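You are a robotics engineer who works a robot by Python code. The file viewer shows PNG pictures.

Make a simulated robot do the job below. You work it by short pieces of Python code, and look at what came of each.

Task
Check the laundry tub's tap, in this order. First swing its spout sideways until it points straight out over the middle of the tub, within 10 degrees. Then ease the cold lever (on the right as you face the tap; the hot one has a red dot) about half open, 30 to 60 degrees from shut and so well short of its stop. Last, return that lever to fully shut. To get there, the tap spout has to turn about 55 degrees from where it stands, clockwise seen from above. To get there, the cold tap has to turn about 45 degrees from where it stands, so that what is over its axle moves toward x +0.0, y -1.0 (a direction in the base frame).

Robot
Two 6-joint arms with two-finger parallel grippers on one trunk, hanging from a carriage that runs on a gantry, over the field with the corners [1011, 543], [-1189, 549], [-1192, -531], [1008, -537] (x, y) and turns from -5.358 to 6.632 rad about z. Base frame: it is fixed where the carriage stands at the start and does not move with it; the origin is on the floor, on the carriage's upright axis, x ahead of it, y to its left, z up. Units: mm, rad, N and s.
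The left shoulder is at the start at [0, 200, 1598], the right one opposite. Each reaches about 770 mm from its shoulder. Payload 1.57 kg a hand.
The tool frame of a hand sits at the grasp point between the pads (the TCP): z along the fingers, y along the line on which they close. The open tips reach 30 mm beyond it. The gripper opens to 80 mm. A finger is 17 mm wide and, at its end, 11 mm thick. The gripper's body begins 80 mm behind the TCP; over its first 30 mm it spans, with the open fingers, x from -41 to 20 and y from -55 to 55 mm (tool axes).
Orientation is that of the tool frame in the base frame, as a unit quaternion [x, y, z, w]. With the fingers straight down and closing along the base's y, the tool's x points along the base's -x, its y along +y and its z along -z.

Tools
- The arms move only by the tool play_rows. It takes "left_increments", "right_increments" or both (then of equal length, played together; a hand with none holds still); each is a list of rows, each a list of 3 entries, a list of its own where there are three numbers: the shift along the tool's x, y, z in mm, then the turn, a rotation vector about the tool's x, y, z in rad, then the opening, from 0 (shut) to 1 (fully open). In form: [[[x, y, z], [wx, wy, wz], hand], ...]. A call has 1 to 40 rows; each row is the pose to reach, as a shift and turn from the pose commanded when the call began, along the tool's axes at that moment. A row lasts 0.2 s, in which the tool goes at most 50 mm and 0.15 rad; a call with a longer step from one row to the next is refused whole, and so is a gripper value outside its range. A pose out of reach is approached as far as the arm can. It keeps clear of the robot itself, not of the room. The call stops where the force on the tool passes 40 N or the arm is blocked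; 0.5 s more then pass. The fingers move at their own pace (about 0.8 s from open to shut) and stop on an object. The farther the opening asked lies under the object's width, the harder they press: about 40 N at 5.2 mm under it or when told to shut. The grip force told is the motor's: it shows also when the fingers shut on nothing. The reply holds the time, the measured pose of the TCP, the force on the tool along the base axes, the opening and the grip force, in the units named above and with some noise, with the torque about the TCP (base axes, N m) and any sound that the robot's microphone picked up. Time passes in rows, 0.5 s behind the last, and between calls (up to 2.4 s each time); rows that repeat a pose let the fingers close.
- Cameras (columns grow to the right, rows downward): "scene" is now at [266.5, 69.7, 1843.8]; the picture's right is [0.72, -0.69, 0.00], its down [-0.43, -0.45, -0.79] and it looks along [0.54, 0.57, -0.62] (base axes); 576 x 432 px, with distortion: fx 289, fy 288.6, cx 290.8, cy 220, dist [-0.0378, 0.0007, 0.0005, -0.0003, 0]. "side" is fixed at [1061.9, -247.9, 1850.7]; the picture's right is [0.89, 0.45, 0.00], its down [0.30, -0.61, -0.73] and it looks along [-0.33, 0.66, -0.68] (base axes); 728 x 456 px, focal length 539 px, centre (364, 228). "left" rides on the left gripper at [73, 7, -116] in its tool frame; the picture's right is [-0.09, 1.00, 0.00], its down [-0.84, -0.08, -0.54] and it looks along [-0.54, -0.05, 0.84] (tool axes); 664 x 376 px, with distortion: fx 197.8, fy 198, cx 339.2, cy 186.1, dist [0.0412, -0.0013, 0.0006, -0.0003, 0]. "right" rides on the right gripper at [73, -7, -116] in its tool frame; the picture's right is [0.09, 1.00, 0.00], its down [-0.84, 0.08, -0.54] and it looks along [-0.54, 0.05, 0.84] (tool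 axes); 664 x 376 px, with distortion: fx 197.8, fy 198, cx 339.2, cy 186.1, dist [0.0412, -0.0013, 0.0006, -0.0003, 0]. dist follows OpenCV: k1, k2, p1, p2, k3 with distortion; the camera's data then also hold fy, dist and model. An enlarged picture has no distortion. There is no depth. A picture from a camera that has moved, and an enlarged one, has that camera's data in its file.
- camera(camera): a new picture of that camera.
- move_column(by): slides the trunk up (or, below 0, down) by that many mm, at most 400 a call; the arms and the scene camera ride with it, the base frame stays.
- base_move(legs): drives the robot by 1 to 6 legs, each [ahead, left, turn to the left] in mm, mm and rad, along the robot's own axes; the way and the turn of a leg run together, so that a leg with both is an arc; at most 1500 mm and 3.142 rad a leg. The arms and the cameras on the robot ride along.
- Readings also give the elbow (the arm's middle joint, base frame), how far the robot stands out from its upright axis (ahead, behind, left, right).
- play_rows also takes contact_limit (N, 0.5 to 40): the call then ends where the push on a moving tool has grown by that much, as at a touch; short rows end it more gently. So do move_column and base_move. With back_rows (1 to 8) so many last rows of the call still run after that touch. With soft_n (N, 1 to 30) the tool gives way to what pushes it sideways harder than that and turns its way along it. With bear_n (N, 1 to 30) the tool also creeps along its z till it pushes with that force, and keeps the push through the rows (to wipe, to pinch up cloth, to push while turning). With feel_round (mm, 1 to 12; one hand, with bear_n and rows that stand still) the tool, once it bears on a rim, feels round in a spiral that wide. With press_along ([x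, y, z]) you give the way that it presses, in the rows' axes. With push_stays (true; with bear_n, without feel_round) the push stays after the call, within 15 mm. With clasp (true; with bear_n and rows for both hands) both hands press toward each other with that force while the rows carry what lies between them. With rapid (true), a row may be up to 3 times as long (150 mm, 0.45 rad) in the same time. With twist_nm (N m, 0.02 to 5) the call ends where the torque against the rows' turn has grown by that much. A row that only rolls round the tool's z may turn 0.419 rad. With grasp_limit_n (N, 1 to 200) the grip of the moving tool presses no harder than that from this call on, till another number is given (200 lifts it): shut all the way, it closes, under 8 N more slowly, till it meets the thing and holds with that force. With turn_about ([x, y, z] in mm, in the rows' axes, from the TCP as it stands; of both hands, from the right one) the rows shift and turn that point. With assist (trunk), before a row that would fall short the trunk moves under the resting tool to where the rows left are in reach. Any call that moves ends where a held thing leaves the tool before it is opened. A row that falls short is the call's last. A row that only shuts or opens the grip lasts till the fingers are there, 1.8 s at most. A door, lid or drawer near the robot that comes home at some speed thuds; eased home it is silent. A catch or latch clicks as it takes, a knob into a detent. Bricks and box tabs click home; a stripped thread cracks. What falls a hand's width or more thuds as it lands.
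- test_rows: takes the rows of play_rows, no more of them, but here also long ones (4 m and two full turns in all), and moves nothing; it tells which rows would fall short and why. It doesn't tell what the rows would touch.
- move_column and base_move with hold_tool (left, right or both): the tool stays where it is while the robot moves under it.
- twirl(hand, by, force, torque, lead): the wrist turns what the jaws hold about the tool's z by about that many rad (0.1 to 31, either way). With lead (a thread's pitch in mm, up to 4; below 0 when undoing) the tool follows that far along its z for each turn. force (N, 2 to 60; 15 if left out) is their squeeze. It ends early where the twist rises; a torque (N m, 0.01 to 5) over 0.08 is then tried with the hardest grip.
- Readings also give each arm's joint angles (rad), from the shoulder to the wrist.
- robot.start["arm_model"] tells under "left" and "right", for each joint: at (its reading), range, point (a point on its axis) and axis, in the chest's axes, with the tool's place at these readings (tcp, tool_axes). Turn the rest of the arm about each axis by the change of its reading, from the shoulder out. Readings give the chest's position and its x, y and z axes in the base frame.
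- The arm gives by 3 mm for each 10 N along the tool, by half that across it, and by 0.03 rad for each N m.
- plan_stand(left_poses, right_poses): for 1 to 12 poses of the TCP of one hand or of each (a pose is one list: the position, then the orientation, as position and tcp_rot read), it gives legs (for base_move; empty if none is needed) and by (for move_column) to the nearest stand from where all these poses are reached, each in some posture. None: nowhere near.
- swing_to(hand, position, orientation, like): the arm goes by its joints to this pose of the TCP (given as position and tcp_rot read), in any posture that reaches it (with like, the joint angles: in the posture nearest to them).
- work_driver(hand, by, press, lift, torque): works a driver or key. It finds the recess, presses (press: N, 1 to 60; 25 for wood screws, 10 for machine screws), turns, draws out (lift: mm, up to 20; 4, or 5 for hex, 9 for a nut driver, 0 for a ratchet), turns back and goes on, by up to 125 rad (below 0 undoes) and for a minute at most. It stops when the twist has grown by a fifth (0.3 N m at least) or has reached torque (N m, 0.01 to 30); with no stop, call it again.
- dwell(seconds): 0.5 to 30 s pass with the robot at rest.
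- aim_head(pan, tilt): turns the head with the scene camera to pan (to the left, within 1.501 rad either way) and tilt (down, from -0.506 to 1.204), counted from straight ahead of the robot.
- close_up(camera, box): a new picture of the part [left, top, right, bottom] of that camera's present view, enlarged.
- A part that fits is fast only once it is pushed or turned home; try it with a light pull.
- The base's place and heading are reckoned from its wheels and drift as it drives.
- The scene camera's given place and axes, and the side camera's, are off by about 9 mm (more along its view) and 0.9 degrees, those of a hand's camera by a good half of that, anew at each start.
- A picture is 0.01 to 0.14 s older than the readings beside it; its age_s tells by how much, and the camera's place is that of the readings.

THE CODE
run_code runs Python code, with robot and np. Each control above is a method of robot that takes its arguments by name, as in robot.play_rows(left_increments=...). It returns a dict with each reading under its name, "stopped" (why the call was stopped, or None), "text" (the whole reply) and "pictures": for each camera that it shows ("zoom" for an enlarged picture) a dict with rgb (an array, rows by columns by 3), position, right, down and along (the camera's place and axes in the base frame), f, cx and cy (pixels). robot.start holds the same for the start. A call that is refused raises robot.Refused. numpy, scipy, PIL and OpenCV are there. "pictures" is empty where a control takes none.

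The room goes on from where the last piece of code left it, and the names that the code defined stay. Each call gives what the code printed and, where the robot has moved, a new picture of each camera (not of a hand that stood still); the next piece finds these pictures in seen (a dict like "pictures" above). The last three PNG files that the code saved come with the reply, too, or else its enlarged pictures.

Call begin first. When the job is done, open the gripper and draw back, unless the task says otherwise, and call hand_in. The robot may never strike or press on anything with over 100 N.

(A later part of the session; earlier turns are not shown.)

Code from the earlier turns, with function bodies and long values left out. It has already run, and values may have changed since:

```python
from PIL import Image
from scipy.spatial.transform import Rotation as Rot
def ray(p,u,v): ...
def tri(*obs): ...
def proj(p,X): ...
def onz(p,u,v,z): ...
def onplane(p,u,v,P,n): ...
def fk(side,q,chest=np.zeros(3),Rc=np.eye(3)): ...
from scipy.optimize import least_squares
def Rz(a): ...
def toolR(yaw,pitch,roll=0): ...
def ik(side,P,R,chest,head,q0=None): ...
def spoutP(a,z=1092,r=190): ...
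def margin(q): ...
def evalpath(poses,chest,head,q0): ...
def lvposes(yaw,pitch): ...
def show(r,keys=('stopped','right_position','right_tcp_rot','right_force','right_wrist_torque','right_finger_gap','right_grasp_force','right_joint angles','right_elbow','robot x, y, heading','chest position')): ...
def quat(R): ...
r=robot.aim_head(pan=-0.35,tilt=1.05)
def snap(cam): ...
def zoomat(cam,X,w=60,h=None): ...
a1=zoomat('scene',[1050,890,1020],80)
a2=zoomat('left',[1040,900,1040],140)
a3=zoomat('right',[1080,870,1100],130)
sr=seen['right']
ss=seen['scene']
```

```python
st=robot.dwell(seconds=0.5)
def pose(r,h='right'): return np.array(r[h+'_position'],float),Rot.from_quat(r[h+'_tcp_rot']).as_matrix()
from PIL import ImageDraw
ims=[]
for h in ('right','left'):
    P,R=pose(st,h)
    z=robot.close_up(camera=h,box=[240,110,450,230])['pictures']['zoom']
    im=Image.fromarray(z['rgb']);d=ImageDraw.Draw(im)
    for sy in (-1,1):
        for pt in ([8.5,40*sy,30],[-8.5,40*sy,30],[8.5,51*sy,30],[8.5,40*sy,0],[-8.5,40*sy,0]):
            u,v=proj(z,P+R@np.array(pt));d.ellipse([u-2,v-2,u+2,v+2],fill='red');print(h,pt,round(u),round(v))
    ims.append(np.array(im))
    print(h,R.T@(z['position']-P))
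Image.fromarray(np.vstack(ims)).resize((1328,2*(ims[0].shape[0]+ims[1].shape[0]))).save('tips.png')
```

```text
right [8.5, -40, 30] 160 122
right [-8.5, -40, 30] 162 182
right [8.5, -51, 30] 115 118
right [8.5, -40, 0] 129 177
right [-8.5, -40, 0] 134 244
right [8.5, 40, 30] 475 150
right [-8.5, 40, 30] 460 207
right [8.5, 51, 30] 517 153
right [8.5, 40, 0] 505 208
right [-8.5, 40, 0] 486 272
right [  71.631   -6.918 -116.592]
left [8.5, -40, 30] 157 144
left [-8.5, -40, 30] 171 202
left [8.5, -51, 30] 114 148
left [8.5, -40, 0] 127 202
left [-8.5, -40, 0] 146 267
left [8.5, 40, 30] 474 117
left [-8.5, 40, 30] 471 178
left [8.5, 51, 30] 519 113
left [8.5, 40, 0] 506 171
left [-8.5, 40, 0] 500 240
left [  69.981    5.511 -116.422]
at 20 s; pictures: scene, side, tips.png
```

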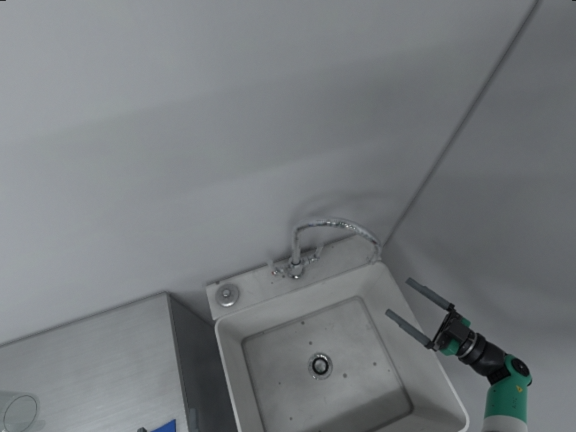

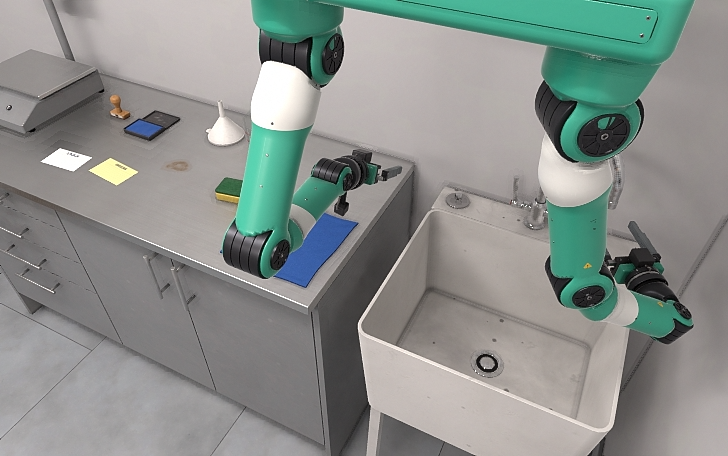

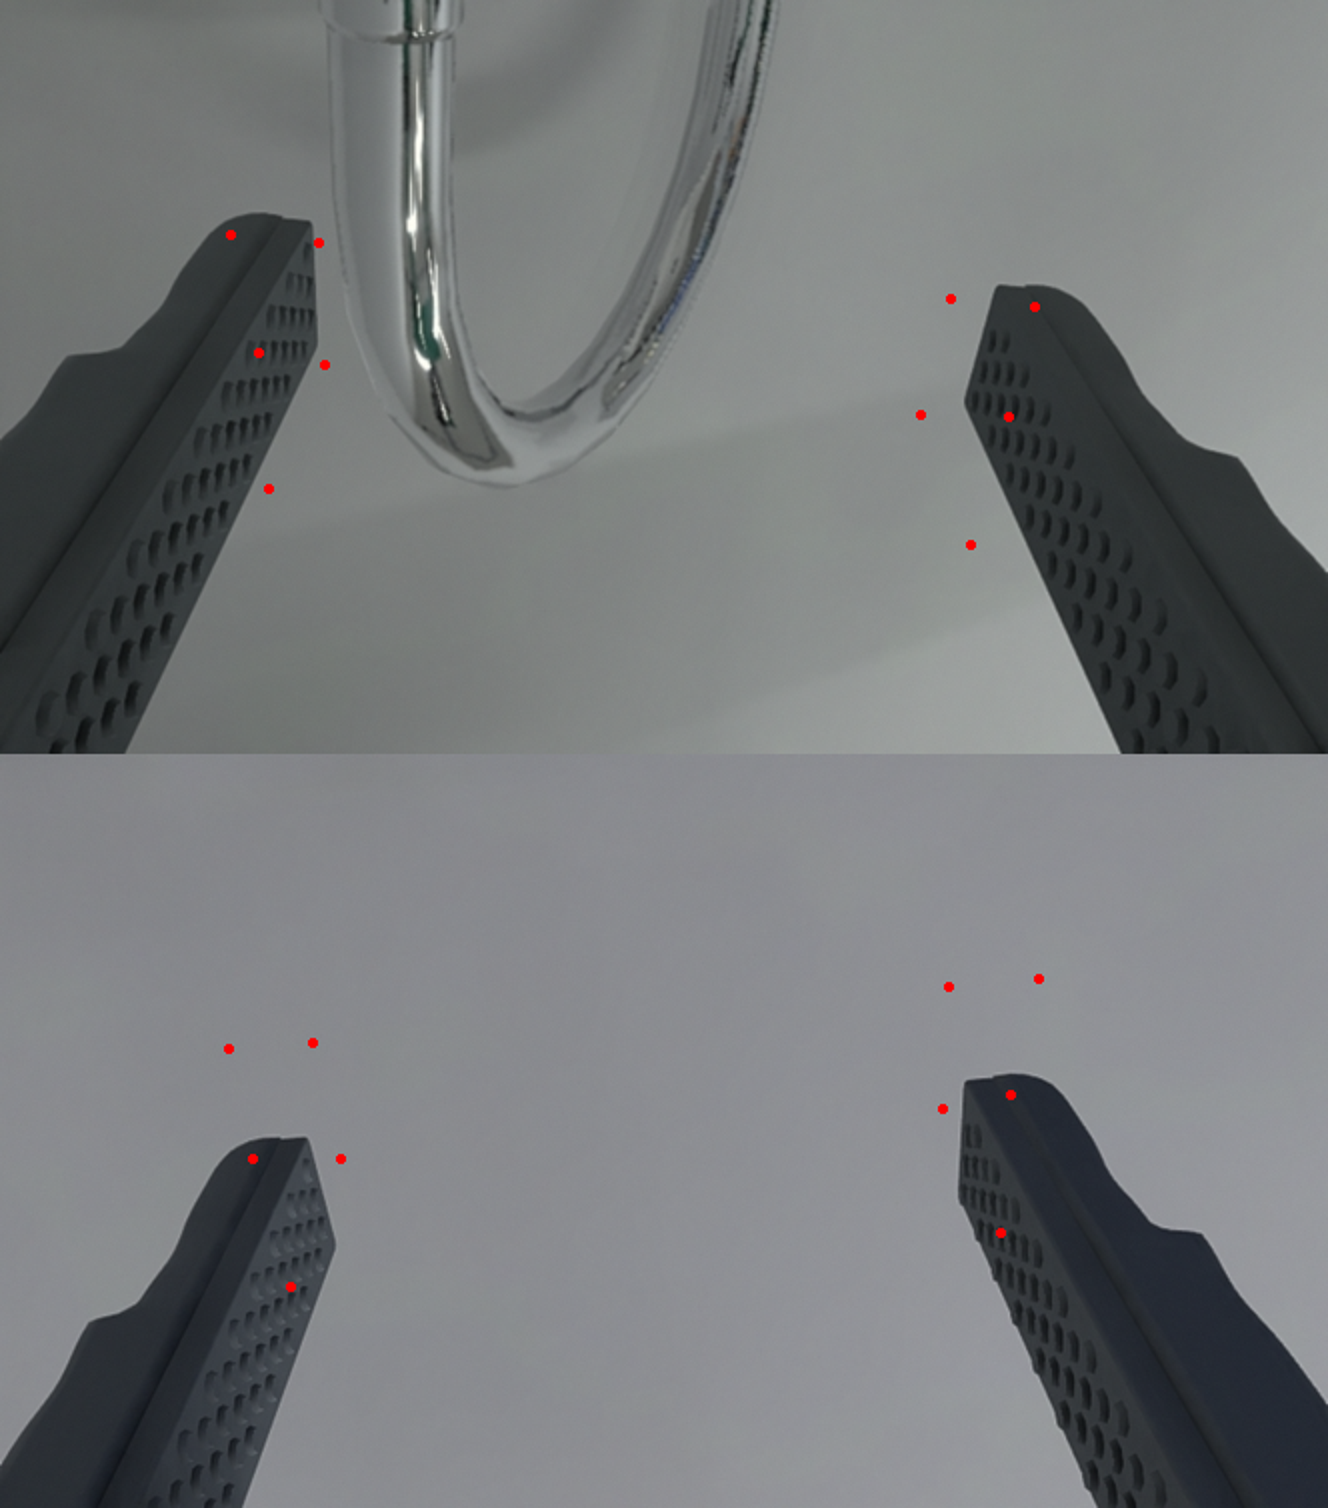

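```python
zt={h:robot.close_up(camera=h,box=[240,110,450,230])['pictures']['zoom'] for h in ('right','left')}
tipobs={'right':[((8.5,-40,30),(155.5,110.5)),((-8.5,-40,30),(158.5,172.5)),((8.5,40,30),(499,142.5)),((-8.5,40,30),(482.5,201.5))],
        'left':[((8.5,-40,30),(153,192)),((-8.5,-40,30),(167.5,245.5)),((8.5,40,30),(482.5,163.5)),((-8.5,40,30),(479.5,222))]}
def corr(p,c):
    B=np.c_[p['right'],p['down'],p['along']];q=dict(p);q['position']=p['position']+B@c[:3]
    B2=B@Rot.from_rotvec(c[3:6]).as_matrix();q['right'],q['down'],q['along']=B2.T;return q
names=['outlet','cold','hot','collar','red','aer']
X0=np.array([[1147,833,1066],[1065,938,997],[917,938,997],[990,936,942],[918,936,910],[1147,833,1085.]])
obs=[('left',a2,0,78,248),('right',a3,0,242,117),('left',a2,5,83,273),('right',a3,5,242,167),
 ('left',a2,1,323,168),('scene',a1,1,283,161),('right',sr,1,329,25),('left',a2,2,480,152),('scene',a1,2,100,221),('right',sr,2,404,41),
 ('left',a2,3,393,97),('scene',a1,3,192,224),('left',a2,4,466,56),('scene',a1,4,110,262),('scene',a1,0,465,220)]
cams=['right','left','scene']
def resid(x):
    C={h:x[6*i:6*i+6] for i,h in enumerate(cams)};X=x[18:].reshape(-1,3);out=[]
    for h in ('right','left'):
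        P,R=pose(st,h);pc=corr(zt[h],C[h])
        for pt,uv in tipobs[h]: out+=list((proj(pc,P+R@np.array(pt))-uv)/2.5)
    for h,p,i,u,v in obs: out+=list((proj(corr(p,C[h]),X[i])-(u,v))/(1.2 if p is sr else 3))
    for h in cams:
        s=1.7 if h=='scene' else 1
        out+=list(C[h]/(s*np.array([5,5,8,.009,.009,.009])))
    return np.array(out)
s=least_squares(resid,np.r_[np.zeros(18),X0.ravel()],x_scale=np.r_[np.tile([1,1,1,.002,.002,.002],3),np.ones(18)])
CC={h:s.x[6*i:6*i+6] for i,h in enumerate(cams)};print(CC);print(dict(zip(names,s.x[18:].reshape(-1,3).round(1).tolist())));print(s.fun.round(1))
```

```text
{'right': array([-1.768, -0.235, 12.714, -0.005, -0.003, -0.004]), 'left': array([  0.367, -10.93 ,   5.271,   0.007,  -0.006,   0.002]), 'scene': array([-1.606, -0.548,  8.039, -0.002, -0.008, -0.008])}
{'outlet': [1146.7, 837.7, 1064.4], 'cold': [1064.2, 946.1, 994.7], 'hot': [916.1, 945.9, 996.8], 'collar': [986.8, 941.4, 943.4], 'red': [916.6, 942.7, 915.5], 'aer': [1147.0, 837.8, 1083.6]}
[ 0.2 -0.8  0.2  0.9  0.  -0.7 -0.4  0.7  0.2 -0.8  0.4  0.9 -0.2 -0.6
 -0.3  0.3 -0.3 -0.3  0.2  0.1 -0.1  0.5  0.  -0.3  0.3 -0.6  0.   0.5
 -0.4  0.4  0.5  0.2  0.5  0.3 -0.  -0.1 -0.3 -0.  -0.3 -0.1 -0.1 -0.
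 -0.1 -0.  -0.1 -0.5 -0.4 -0.   1.6 -0.5 -0.3 -0.5  0.1 -2.2  0.7  0.8
 -0.6  0.2 -0.2 -0.1  0.6 -0.1 -0.5 -0.5]
at 20 s; pictures: 025_zoom.png, 026_zoom.png
```

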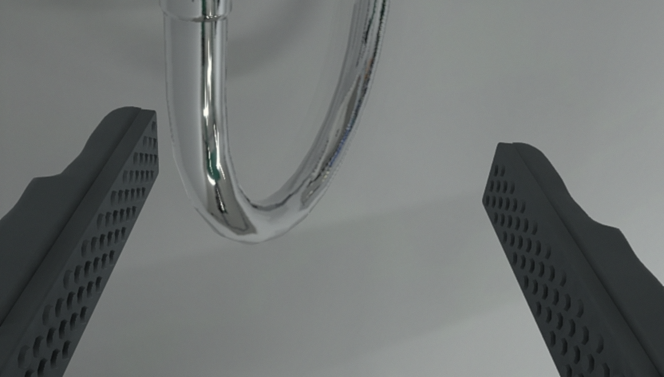

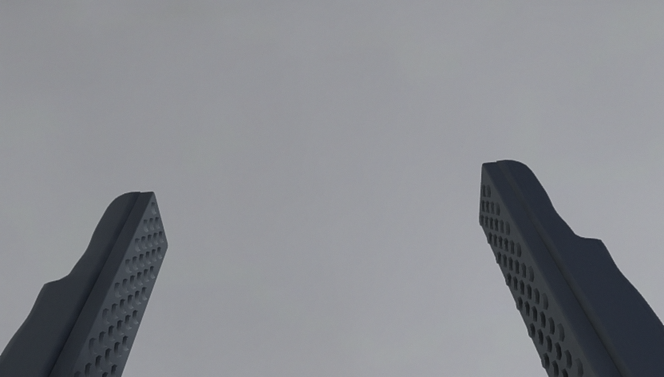

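```python
last=st
def rows_to(poses,op,h='right',ref=None):
    P0,R0=ref if ref is not None else pose(last,h)
    ops=op if hasattr(op,'__len__') else [op]*len(poses)
    return [[(R0.T@(P-P0)).tolist(),Rot.from_matrix(R0.T@R).as_rotvec().tolist(),float(o)] for (P,R),o in zip(poses,ops)]
def line(P1,R1,h='right',step=15,astep=0.06,start=None):
    P0,R0=start if start is not None else pose(last,h);w=Rot.from_matrix(R0.T@R1).as_rotvec()
    n=int(max(1,np.ceil(np.linalg.norm(P1-P0)/step),np.ceil(np.linalg.norm(w)/astep)))
    return [(P0+(P1-P0)*t,R0@Rot.from_rotvec(w*t).as_matrix()) for t in np.arange(1,n+1)/n]
def play(poses,op,h='right',**kw):
    global last
    last=robot.play_rows(**{h+'_increments':rows_to(poses,op,h)},**kw)
    show(last,['stopped']+[h+'_'+k for k in ('position','tcp_rot','force','wrist_torque','finger_gap','grasp_force','joint angles')]+['chest position'])
    extra=[l for l in last['text'].split('\n') if not any(l.startswith(k) for k in ('left_','right_','time_s','trunk','robot x','stands','chest','head'))]
    print(extra);return last
ax=np.array([990,946,0.]);G=np.array([1146.8,837.7,1098])
Rg=toolR(122,0)
play(line(G-55*Rg[:,2],Rg),1.0)
b1=zoomat('right',G,110);b2=zoomat('left',G,100);b3=zoomat('scene',G-[0,30,0],60)
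for h,b in (('right',b1),('left',b2),('scene',b3)): print(proj(corr(b,CC[h]),[1146.7,837.7,1064.4]),proj(corr(b,CC[h]),[1146.8,837.7,1083.6]))
```

```text
stopped None
right_position [1176.6, 791.0, 1100.0]
right_tcp_rot [-0.618, 0.342, 0.619, 0.345]
right_force [0.0, 0.2, 0.5]
right_wrist_torque [-0.03, 0.01, 0.0]
right_finger_gap 80.2
right_grasp_force 0.0
right_joint angles [0.846, 0.412, 0.0, 0.579, -1.477, 1.433, 0.981]
chest position [847.6, 381.8, 1519.0]
["right joints allow a turn about the tool's z of: [1.92, -4.014]"]
[357.723  52.461] [348.78  127.792]
[107.118 152.577] [115.112 191.005]
[259.301 194.191] [268.649 179.909]
at 22 s; pictures: scene, right, side, 029_zoom.png, 031_zoom.png, 033_zoom.png
```

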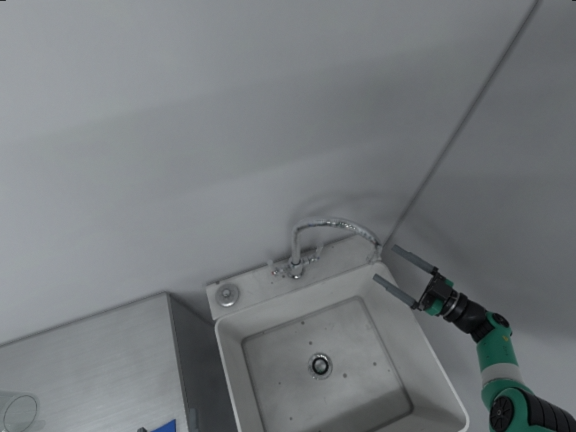

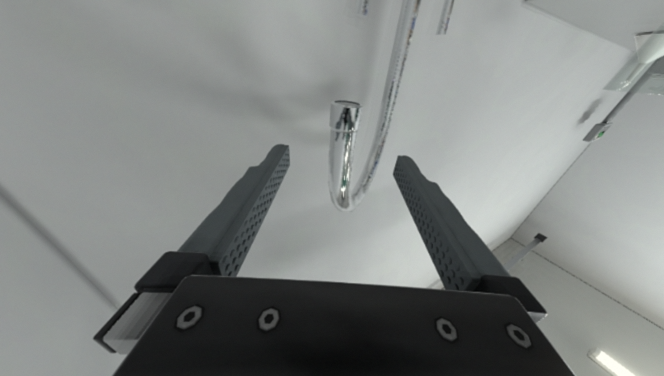

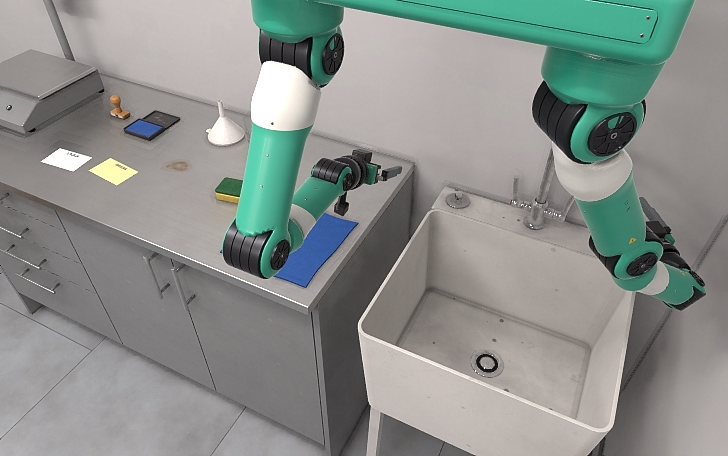

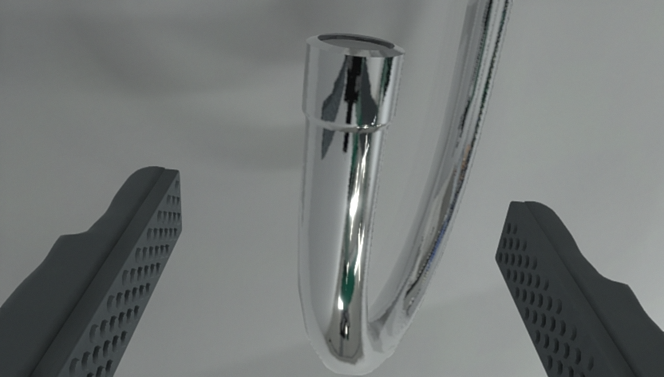

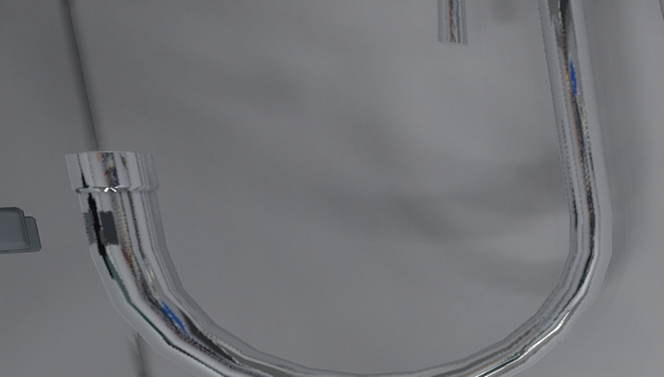

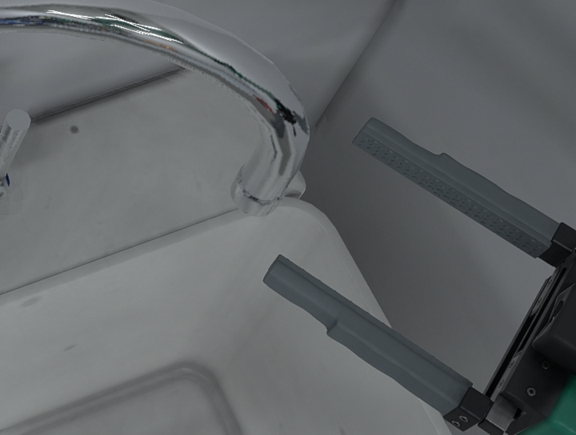

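```python
play(line(G-8*Rg[:,2]-[0,0,2],Rg,step=8),1.0,contact_limit=6)
Pn,Rn=pose(last)
last=robot.play_rows(right_increments=[[[0,0,0],[0,0,0],0.4]]*2)
last=robot.play_rows(right_increments=[[[0,0,0],[0,0,0],0.0]]*6,grasp_limit_n=15);show(last)
def arc(center,axis,ang,n,start=None):
    P0,R0=start if start is not None else pose(last)
    out=[]
    for t in np.arange(1,n+1)/n:
        Q=Rot.from_rotvec(np.array(axis,float)*np.radians(ang)*t).as_matrix();out.append((center+Q@(P0-center),Q@R0))
    return out
print(robot.test_rows(right_increments=rows_to(arc(ax,[0,0,1],-55.4,28),0.0))['text'])
q=np.array(last['right_joint angles'])
for P,R in arc(ax,[0,0,1],-55.4,8):
    q,e=ik('right',P,R,last['chest position'],np.pi/2,q);print(q,round(e,1))
```

```text
stopped None
right_position [1151.2, 830.9, 1097.7]
right_tcp_rot [-0.618, 0.345, 0.618, 0.342]
right_force [-0.4, 0.1, 0.3]
right_wrist_torque [-0.01, 0.03, 0.04]
right_finger_gap 80.2
right_grasp_force 0.0
right_joint angles [0.712, 0.543, 0.0, 0.311, -1.368, 1.344, 0.833]
chest position [848.0, 382.6, 1518.7]
["right joints allow a turn about the tool's z of: [0.0, 0.0]"]
stopped None
right_position [1151.1, 829.0, 1097.0]
right_tcp_rot [-0.617, 0.345, 0.617, 0.344]
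right_force [2.0, -1.2, 0.2]
right_wrist_torque [0.06, -0.01, -0.03]
right_finger_gap 22.9
right_grasp_force 12.0
right_joint angles [0.71, 0.534, 0.0, 0.325, -1.367, 1.34, 0.836]
right_elbow [1168.9, 517.5, 1277.1]
robot x, y, heading [848.0, 384.0, 1.571]
chest position [848.2, 381.8, 1519.5]
every row is in reach
[ 0.682  0.194  0.     0.931 -1.362  1.161  1.083] 0.0
[ 0.614  0.012  0.     1.171 -1.294  0.979  1.099] 0.0
[ 0.488 -0.131  0.     1.324 -1.142  0.761  1.009] 0.0
[ 0.278 -0.233  0.     1.415 -0.763  0.514  0.695] 0.0
[-0.022 -0.281  0.     1.453  0.19   0.405 -0.174] 0.0
[-0.347 -0.264  0.     1.44   0.98   0.641 -0.873] 0.0
[-0.603 -0.185  0.     1.375  1.283  0.952 -1.096] 0.0
[-0.766 -0.061  0.     1.253  1.421  1.209 -1.164] 0.0
at 29 s; pictures: scene, right, side
```

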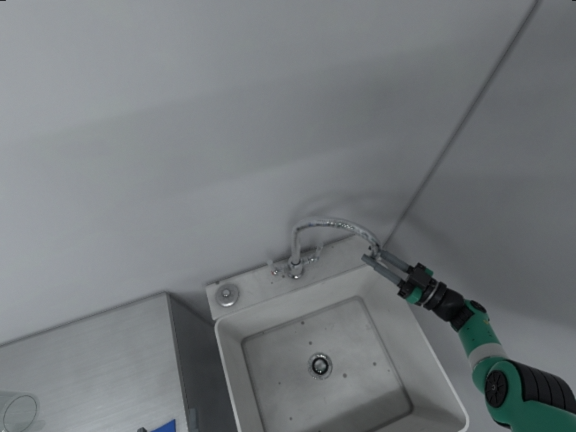

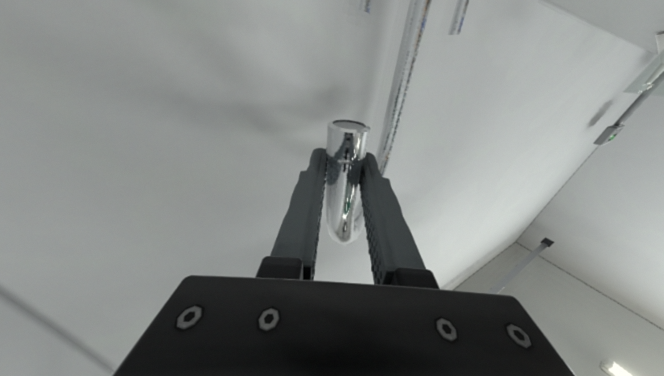

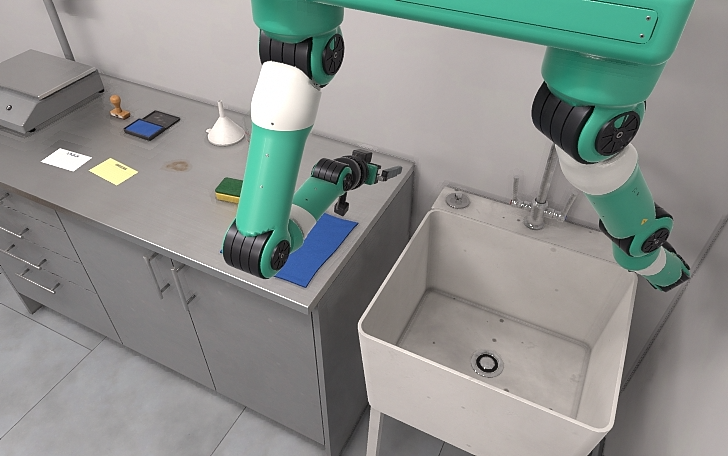

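```python
S0=pose(last)
play(arc(ax,[0,0,1],-18,15),0.0,contact_limit=20)
```

```text
stopped None
right_position [1107.9, 787.2, 1095.9]
right_tcp_rot [0.557, -0.437, -0.556, -0.436]
right_force [1.9, -1.0, 3.0]
right_wrist_torque [-0.01, 0.03, -0.07]
right_finger_gap 22.9
right_grasp_force 12.2
right_joint angles [0.548, -0.068, 0.0, 1.265, -1.229, 0.857, 1.07]
chest position [848.0, 381.6, 1519.0]
["right joints allow a turn about the tool's z of: [1.92, -4.014]"]
at 32 s; pictures: scene, right, side
```

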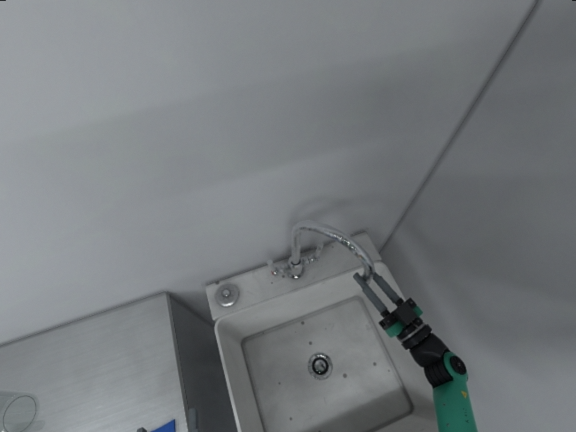

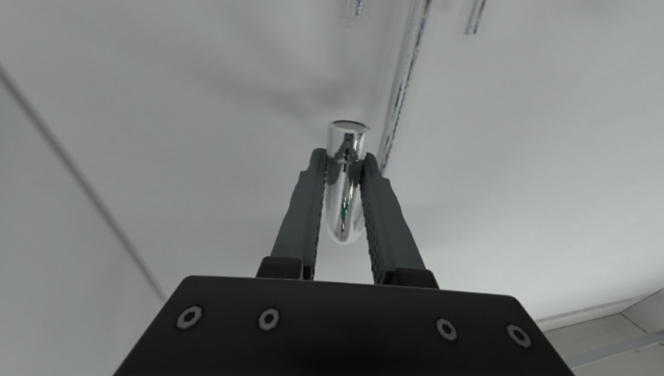

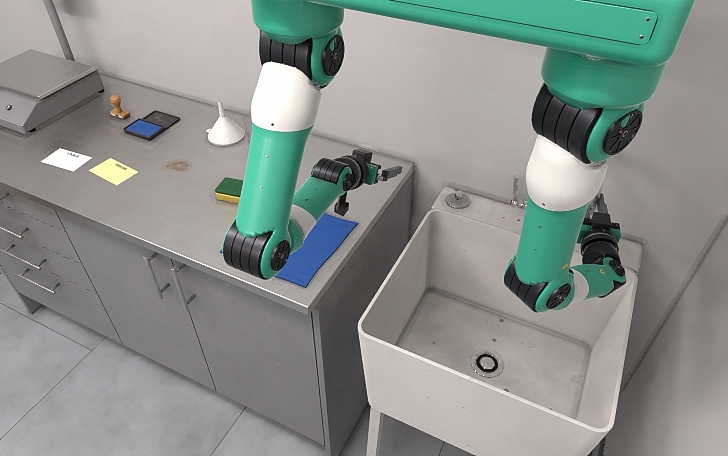

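```python
play(arc(ax,[0,0,1],-37,37),0.0,contact_limit=20)
P,R=pose(last);T=P+8*R[:,2];print(T,np.degrees(np.arctan2(T[1]-ax[1],T[0]-ax[0])))
```

```text
stopped None
right_position [989.1, 749.4, 1095.8]
right_tcp_rot [-0.389, 0.591, 0.389, 0.591]
right_force [0.9, 2.1, 6.7]
right_wrist_torque [0.08, 0.06, 0.04]
right_finger_gap 22.9
right_grasp_force 11.7
right_joint angles [-0.745, -0.073, 0.0, 1.264, 1.408, 1.178, -1.161]
chest position [847.9, 381.9, 1519.0]
["right joints allow a turn about the tool's z of: [4.014, -1.745]"]
[ 992.264  756.748 1095.8  ] -89.31474602110312
at 40 s; pictures: scene, right, side
```

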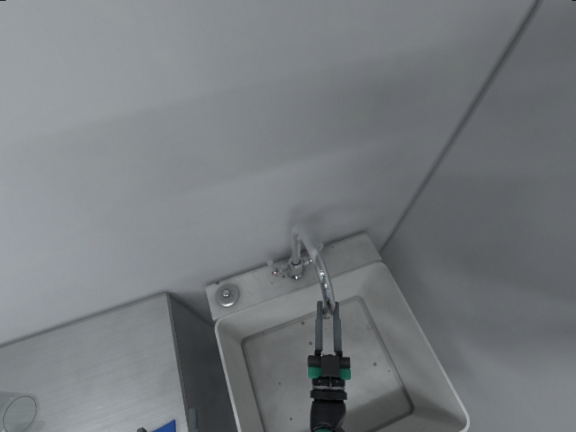

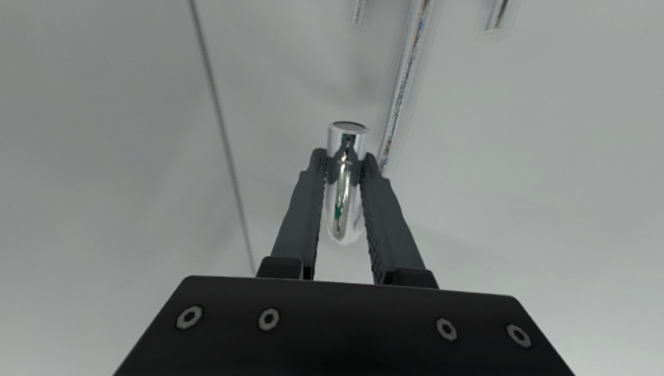

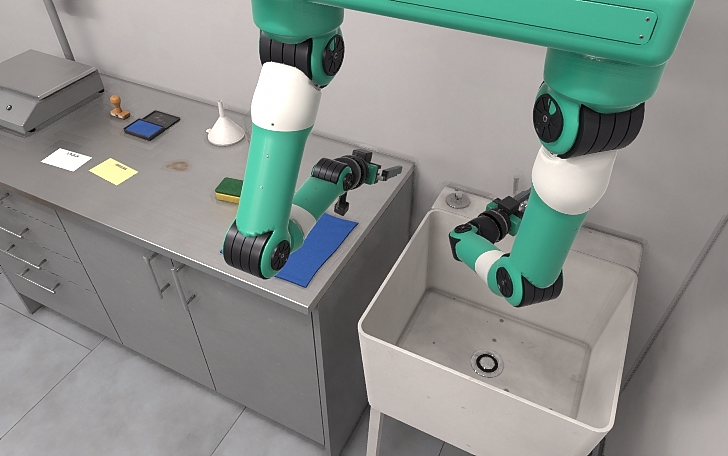

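```python
last=robot.play_rows(right_increments=[[[0,0,0],[0,0,0],0.8]]*4)
P,R=pose(last)
play(line(P-85*R[:,2],R,step=12),0.8)
c1=zoomat('scene',[990,850,1000],90)
# plan the way on
way=[(np.array([1130,660,1100.]),toolR(108,0)),(np.array([1135,700,1100.]),toolR(112,42))]
q=np.array(last['right_joint angles']);s_=pose(last)
for W in way:
    for Pp,Rp in line(*W,step=25,astep=0.12,start=s_):
        q,e=ik('right',Pp,Rp,last['chest position'],np.pi/2,q);print(Pp.round(),q,round(e,1))
    s_=W
```

```text
stopped None
right_position [955.8, 669.3, 1094.8]
right_tcp_rot [-0.391, 0.591, 0.388, 0.59]
right_force [-0.5, 0.1, -0.3]
right_wrist_torque [0.03, 0.03, 0.0]
right_finger_gap 63.5
right_grasp_force 0.0
right_joint angles [-1.152, -0.136, 0.0, 1.33, 1.567, 1.555, -1.196]
chest position [847.8, 381.5, 1519.0]
["right joints allow a turn about the tool's z of: [4.189, -1.745]"]
[ 981.  668. 1096.] [-1.078 -0.281  0.     1.451  1.499  1.394 -1.166] 0.0
[1006.  667. 1096.] [-0.928 -0.411  0.     1.538  1.373  1.172 -1.09 ] 0.0
[1030.  665. 1097.] [-0.573 -0.514  0.     1.589  1.032  0.808 -0.857] 0.0
[1055.  664. 1098.] [ 0.161 -0.55   0.     1.604 -0.33   0.538  0.285] 0.0
[1080.  663. 1099.] [ 0.784 -0.489  0.     1.585 -1.219  0.978  0.988] 0.0
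[1105.  661. 1099.] [ 1.053 -0.378  0.     1.532 -1.444  1.291  1.136] 0.0
[1130.  660. 1100.] [ 1.17  -0.246  0.     1.442 -1.539  1.49   1.195] 0.0
[1131.  666. 1100.] [ 1.134 -0.266  0.     1.569 -1.643  1.435  1.31 ] 0.0
[1131.  671. 1100.] [ 1.087 -0.276  0.     1.681 -1.756  1.391  1.433] 0.0
[1132.  677. 1100.] [ 1.03  -0.274  0.     1.779 -1.878  1.361  1.562] 0.0
[1133.  683. 1100.] [ 0.964 -0.261  0.     1.862 -2.008  1.351  1.698] 0.0
[1134.  689. 1100.] [ 0.893 -0.236  0.     1.93  -2.142  1.364  1.835] 0.0
[1134.  694. 1100.] [ 0.819 -0.2    0.     1.982 -2.275  1.4    1.966] 0.0
[1135.  700. 1100.] [ 0.743 -0.152  0.     2.016 -2.4    1.459  2.086] 0.0
at 45 s; pictures: scene, right, side, 047_zoom.png
```

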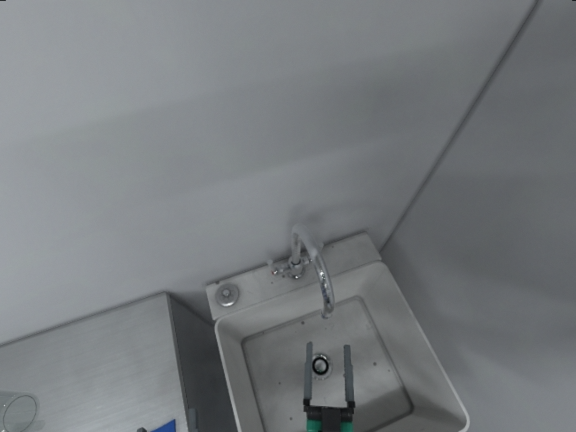

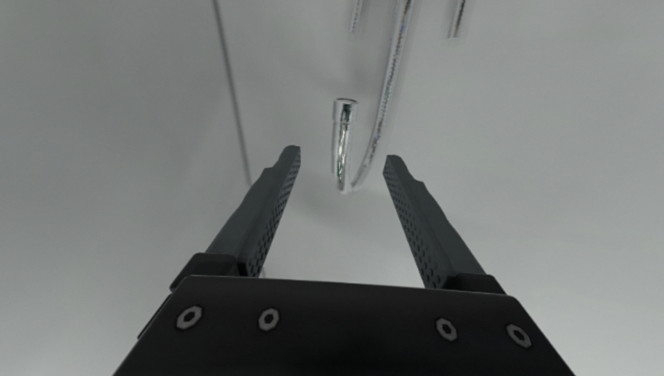

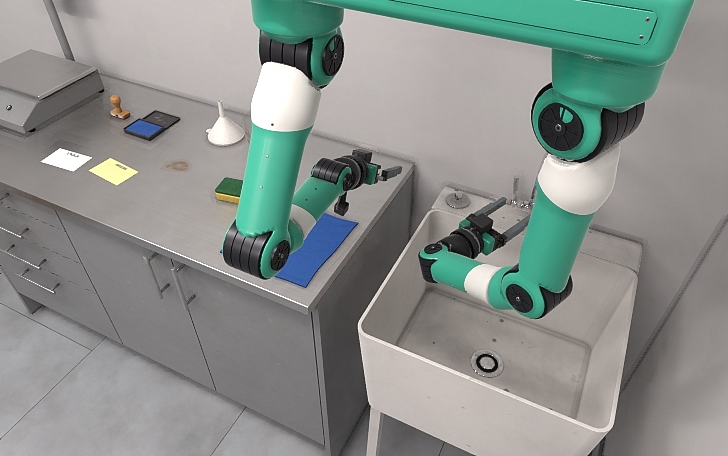

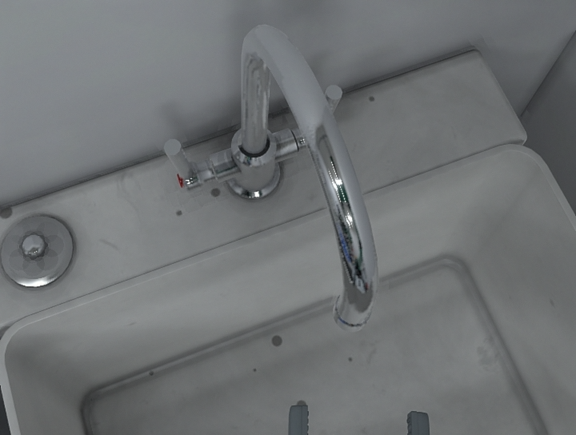

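```python
P,R=pose(last)
play(line(np.array([958,672,1035.]),R,step=12),0.5)
W=(np.array([1125,700,1035.]),toolR(108,0))
ps=line(*W,step=4.5,astep=0.05);print(len(ps),robot.test_rows(right_increments=rows_to(ps,0.5))['text'])
play(ps,0.5)
```

```text
stopped None
right_position [955.5, 671.6, 1035.7]
right_tcp_rot [-0.392, 0.591, 0.388, 0.588]
right_force [-0.1, 0.0, 0.7]
right_wrist_torque [-0.03, 0.0, 0.02]
right_finger_gap 39.6
right_grasp_force 0.0
right_joint angles [-1.136, 0.028, 0.0, 0.831, 1.557, 1.543, -0.859]
chest position [847.8, 381.5, 1519.0]
["right joints allow a turn about the tool's z of: [3.84, -2.094]"]
39 every row is in reach
stopped None
right_position [1126.6, 699.2, 1034.5]
right_tcp_rot [-0.569, 0.416, 0.574, 0.417]
right_force [0.2, 0.2, 0.0]
right_wrist_torque [-0.01, 0.01, 0.0]
right_finger_gap 39.6
right_grasp_force 0.0
right_joint angles [0.96, -0.014, 0.0, 0.852, -1.363, 1.354, 0.815]
chest position [847.8, 381.5, 1519.0]
["right joints allow a turn about the tool's z of: [2.094, -3.84]"]
at 55 s; pictures: scene, right, side
```

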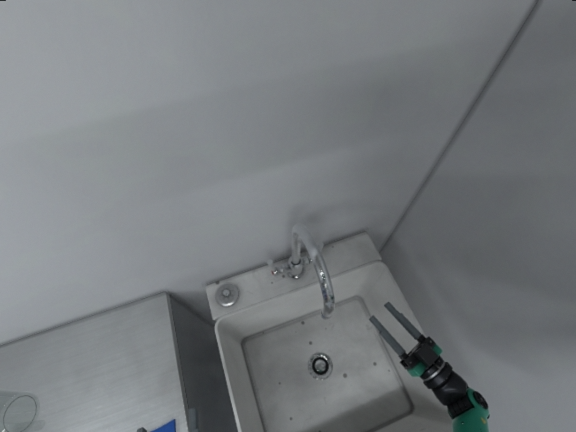

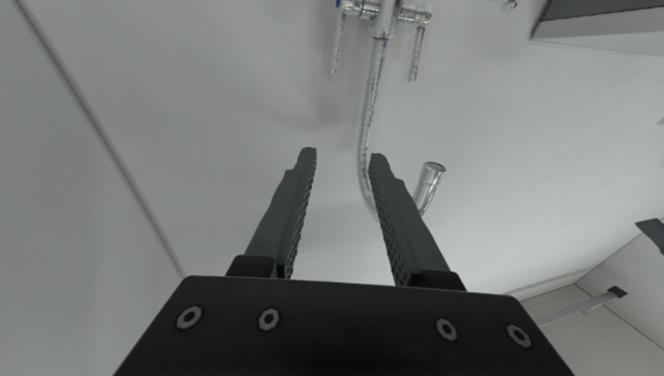

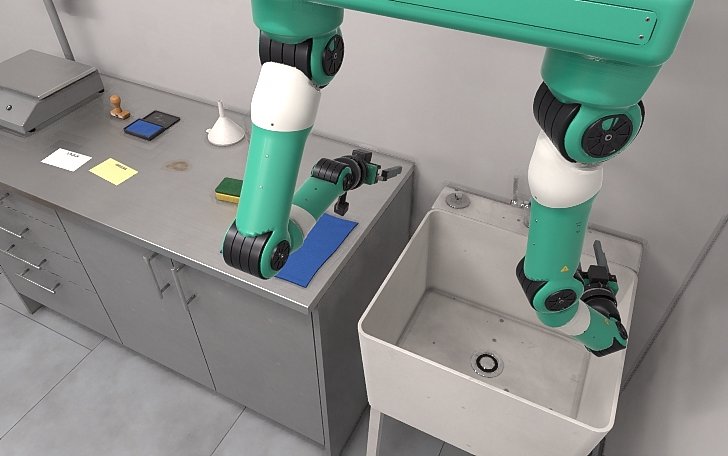

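```python
play(line(np.array([1145,750,1140.]),toolR(112,42),step=8,astep=0.04),0.5)
chest=np.array(last['chest position'])
qL=[-0.6,-0.7,0,2.3,0,-0.35,0]
p,R,_=fk('left',qL,chest,Rz(np.pi/2));print(p,R[:,2])
play(line(p,R,h='left',step=15,astep=0.06),1.0,h='left')
last=robot.base_move(legs=[[95,22,0]]);show(last)
last=robot.move_column(by=-118);show(last);print(last['left_position'])
last=robot.aim_head(pan=-0.55,tilt=1.1)
```

```text
stopped None
right_position [1144.6, 751.3, 1139.1]
right_tcp_rot [0.757, -0.512, -0.334, -0.23]
right_force [0.4, 0.4, 0.1]
right_wrist_torque [0.0, -0.01, 0.02]
right_finger_gap 39.6
right_grasp_force 0.2
right_joint angles [0.637, 0.023, 0.0, 2.005, -2.459, 1.513, 2.265]
chest position [847.8, 381.5, 1519.0]
["right joints allow a turn about the tool's z of: [0.698, -5.236]"]
[ 806.257  612.51  1168.379] [ 0.536  0.783 -0.315]
stopped None
left_position [805.1, 611.2, 1168.9]
left_tcp_rot [-0.379, 0.718, 0.273, 0.517]
left_force [0.2, -0.3, -0.4]
left_wrist_torque [0.04, -0.01, 0.0]
left_finger_gap 79.9
left_grasp_force 0.2
left_joint angles [-0.618, -0.705, 0.0, 2.306, -0.056, -0.353, 0.059]
chest position [847.8, 381.5, 1519.0]
["left joints allow a turn about the tool's z of: [3.142, -2.967]"]
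stopped None
right_position [1121.6, 844.8, 1140.2]
right_tcp_rot [0.758, -0.511, -0.334, -0.227]
right_force [-0.6, -0.2, -0.2]
right_wrist_torque [0.05, 0.02, 0.01]
right_finger_gap 39.6
right_grasp_force 0.1
right_joint angles [0.637, 0.028, 0.0, 2.005, -2.461, 1.522, 2.272]
right_elbow [1050.5, 506.5, 1218.7]
robot x, y, heading [824.2, 473.4, 1.575]
chest position [825.3, 476.3, 1518.1]
stopped None
right_position [1122.8, 845.3, 1024.4]
right_tcp_rot [0.758, -0.511, -0.334, -0.227]
right_force [0.7, 0.6, 0.2]
right_wrist_torque [0.02, 0.0, 0.04]
right_finger_gap 39.6
right_grasp_force 0.1
right_joint angles [0.635, 0.028, 0.0, 2.005, -2.461, 1.522, 2.274]
right_elbow [1049.5, 509.5, 1099.3]
robot x, y, heading [824.1, 473.7, 1.575]
chest position [825.1, 475.1, 1401.3]
[784.3, 705.0, 1052.0]
at 67 s; pictures: scene, right, left, side
```

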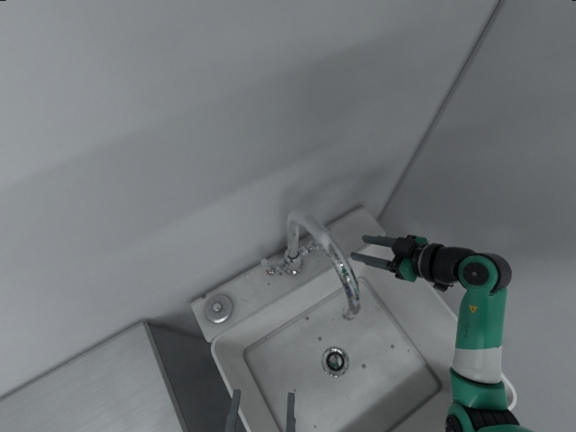

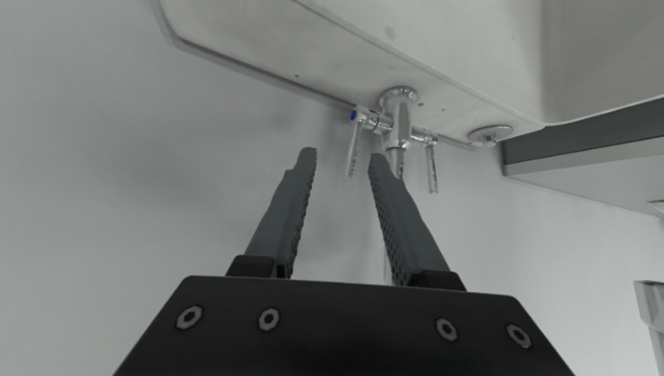

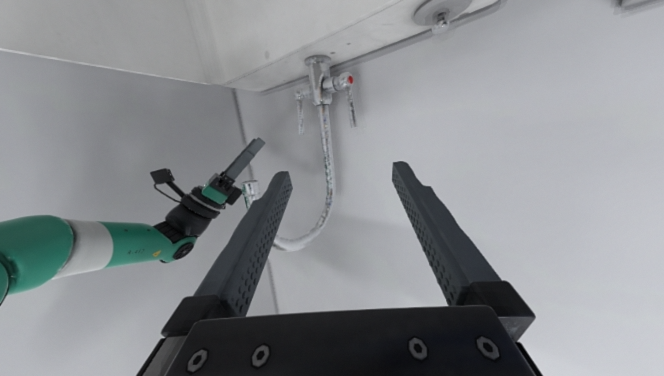

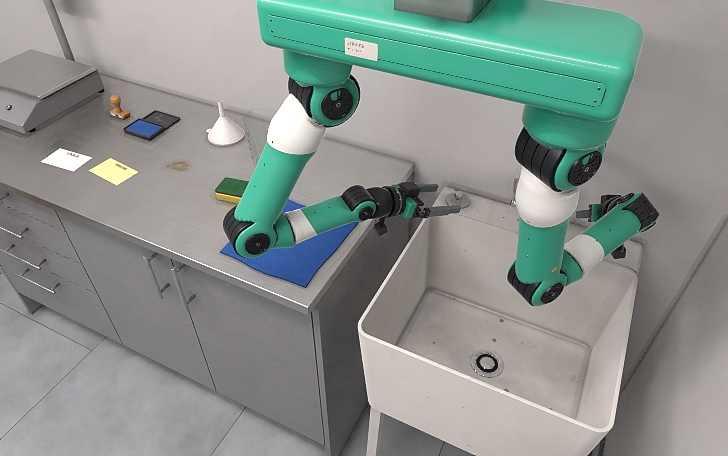

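```python
d1=zoomat('right',[1000,946,945],85);d2=zoomat('left',[1000,946,940],80);d3=zoomat('scene',[990,946,940],50)
for h,b in (('right',d1),('left',d2),('scene',d3)): print([proj(corr(b,CC[h]),X).round() for X in ([1064.2,946,995],[916,946,995],[1054,946,910])])
```

```text
[array([190., 290.]), array([521., 347.]), array([233.,  48.])]
[array([263., 334.]), array([485., 306.]), array([254., 169.])]
[array([463.,  83.]), array([141., 264.]), array([428., 174.])]
at 67 s; pictures: 060_zoom.png, 062_zoom.png, 064_zoom.png
```

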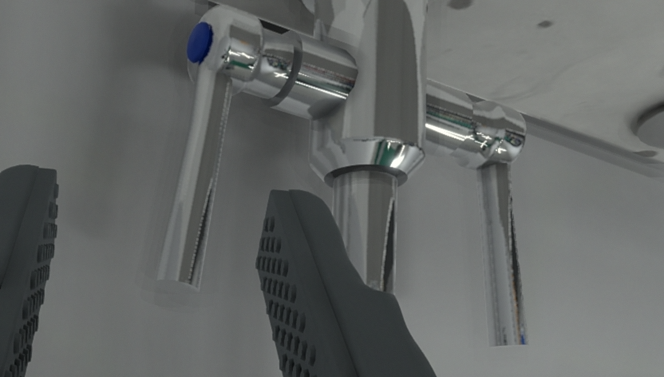

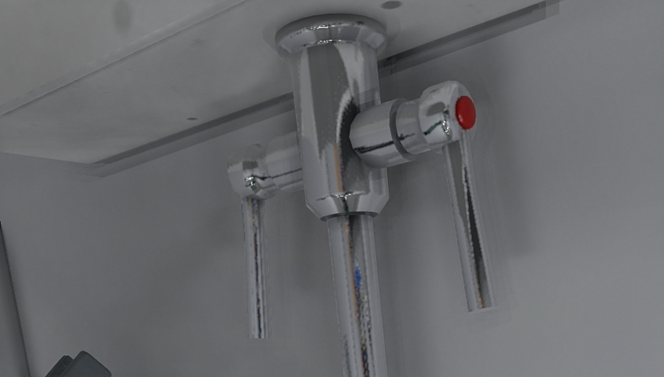

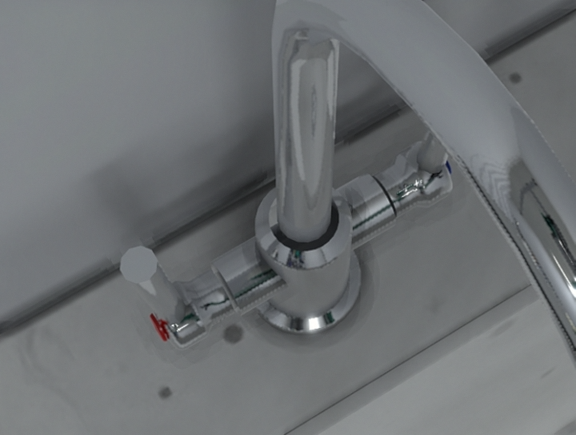

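```python
D1,D2,D3=corr(d1,CC['right']),corr(d2,CC['left']),corr(d3,CC['scene'])
ct,e=tri((D1,178,285),(D2,258,337));print('cold top',ct,e)
ht,e=tri((D1,508,345),(D2,482,309),(D3,139,264));print('hot top',ht,e)
print('red',*tri((D2,465,112),(D3,158,327)))
print('blue',*tri((D1,200,42),(D3,447,166)))
print('cold hub',*tri((D1,222,47),(D2,252,171),(D3,428,176)))
print('hot hub',*tri((D1,496,135),(D2,447,113),(D3,182,318)))
print('collar',*tri((D1,365,176),(D2,349,215),(D3,306,222)))
print('cold root',*tri((D1,215,80),(D2,254,198)))
```

```text
cold top [1068.532  945.842  995.305] [1.1, 1.1]
hot top [917.846 947.669 994.862] [2.2, 1.6, 2.6]
red [917.283 944.612 913.058] [1.3, 1.3]
blue [1064.925  945.776  910.556] [1.9, 1.9]
cold hub [1055.878  946.162  910.109] [2.1, 0.7, 2.4]
hot hub [928.484 945.5   910.209] [1.4, 0.6, 1.6]
collar [992.07  946.541 941.778] [2.8, 1.5, 3.2]
cold root [1059.287  947.656  923.145] [0.6, 0.6]
at 67 s; pictures: none, as the robot has not moved
```

```python
hub=np.array([1056.5,946,910.]);u=np.array([1068.3,946,995.3])-hub;u/=np.linalg.norm(u)
z=toolR(112,42)[:,2];y=np.cross(u,z);y/=np.linalg.norm(y);Rl=np.c_[np.cross(y,z),y,z];print(Rl)
Gl=hub+72*u;Tl=Gl-12*z
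q=np.array(last['right_joint angles'])
for P,R in [(Tl,Rl)]+arc(hub,[1,0,0],50,5,start=(Tl,Rl)):
    q,e=ik('right',P,R,last['chest position'],1.575,q);print(P.round(),q,round(e,1),fk('right',q,np.array(last['chest position']),Rz(1.575))[2][[3,5]].round().tolist())
play(line(Tl-40*z,Rl,step=8),0.45,contact_limit=8)
e1=zoomat('right',Gl,80);e2=zoomat('left',Gl,70)
for h,b in (('right',e1),('left',e2)): print([proj(corr(b,CC[h]),X).round() for X in (hub+86*u,hub)])
```

```text
[[ 0.081 -0.957 -0.278]
 [-0.677 -0.258  0.689]
 [-0.731  0.132 -0.669]]
[1070.  938.  989.] [ 0.342  0.188  0.     1.649 -2.587  1.2    2.568] 0.0 [[1054.0, 560.0, 1110.0], [1132.0, 783.0, 1140.0]]
[1070.  924.  987.] [ 0.385  0.064  0.     1.676 -2.427  1.007  2.37 ] 0.0 [[1044.0, 525.0, 1101.0], [1132.0, 745.0, 1108.0]]
[1070.  911.  982.] [ 0.429 -0.027  0.     1.622 -2.158  0.831  2.05 ] 0.0 [[1035.0, 499.0, 1098.0], [1132.0, 714.0, 1070.0]]
[1070.  899.  975.] [ 0.471 -0.07   0.     1.484 -1.752  0.746  1.582] 0.0 [[1030.0, 487.0, 1097.0], [1132.0, 690.0, 1027.0]]
[1070.  889.  965.] [ 0.504 -0.053  0.     1.253 -1.306  0.817  1.06 ] 0.0 [[1033.0, 491.0, 1097.0], [1132.0, 673.0, 981.0]]
[1070.  880.  955.] [ 0.522  0.054  0.     0.871 -0.965  1.054  0.607] 0.0 [[1049.0, 519.0, 1101.0], [1132.0, 665.0, 933.0]]
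stopped None
right_position [1079.2, 909.4, 1018.7]
right_tcp_rot [0.71, -0.575, -0.356, -0.197]
right_force [-0.3, 0.3, -0.3]
right_wrist_torque [0.04, -0.01, 0.0]
right_finger_gap 35.7
right_grasp_force 0.1
right_joint angles [0.398, 0.136, 0.0, 1.847, -2.576, 1.354, 2.595]
chest position [825.1, 475.2, 1401.5]
["right joints allow a turn about the tool's z of: [0.349, -5.585]"]
[array([338., 242.]), array([ 366., -129.])]
[array([337., 245.]), array([330.,  56.])]
at 70 s; pictures: scene, right, side, 067_zoom.png, 069_zoom.png
```

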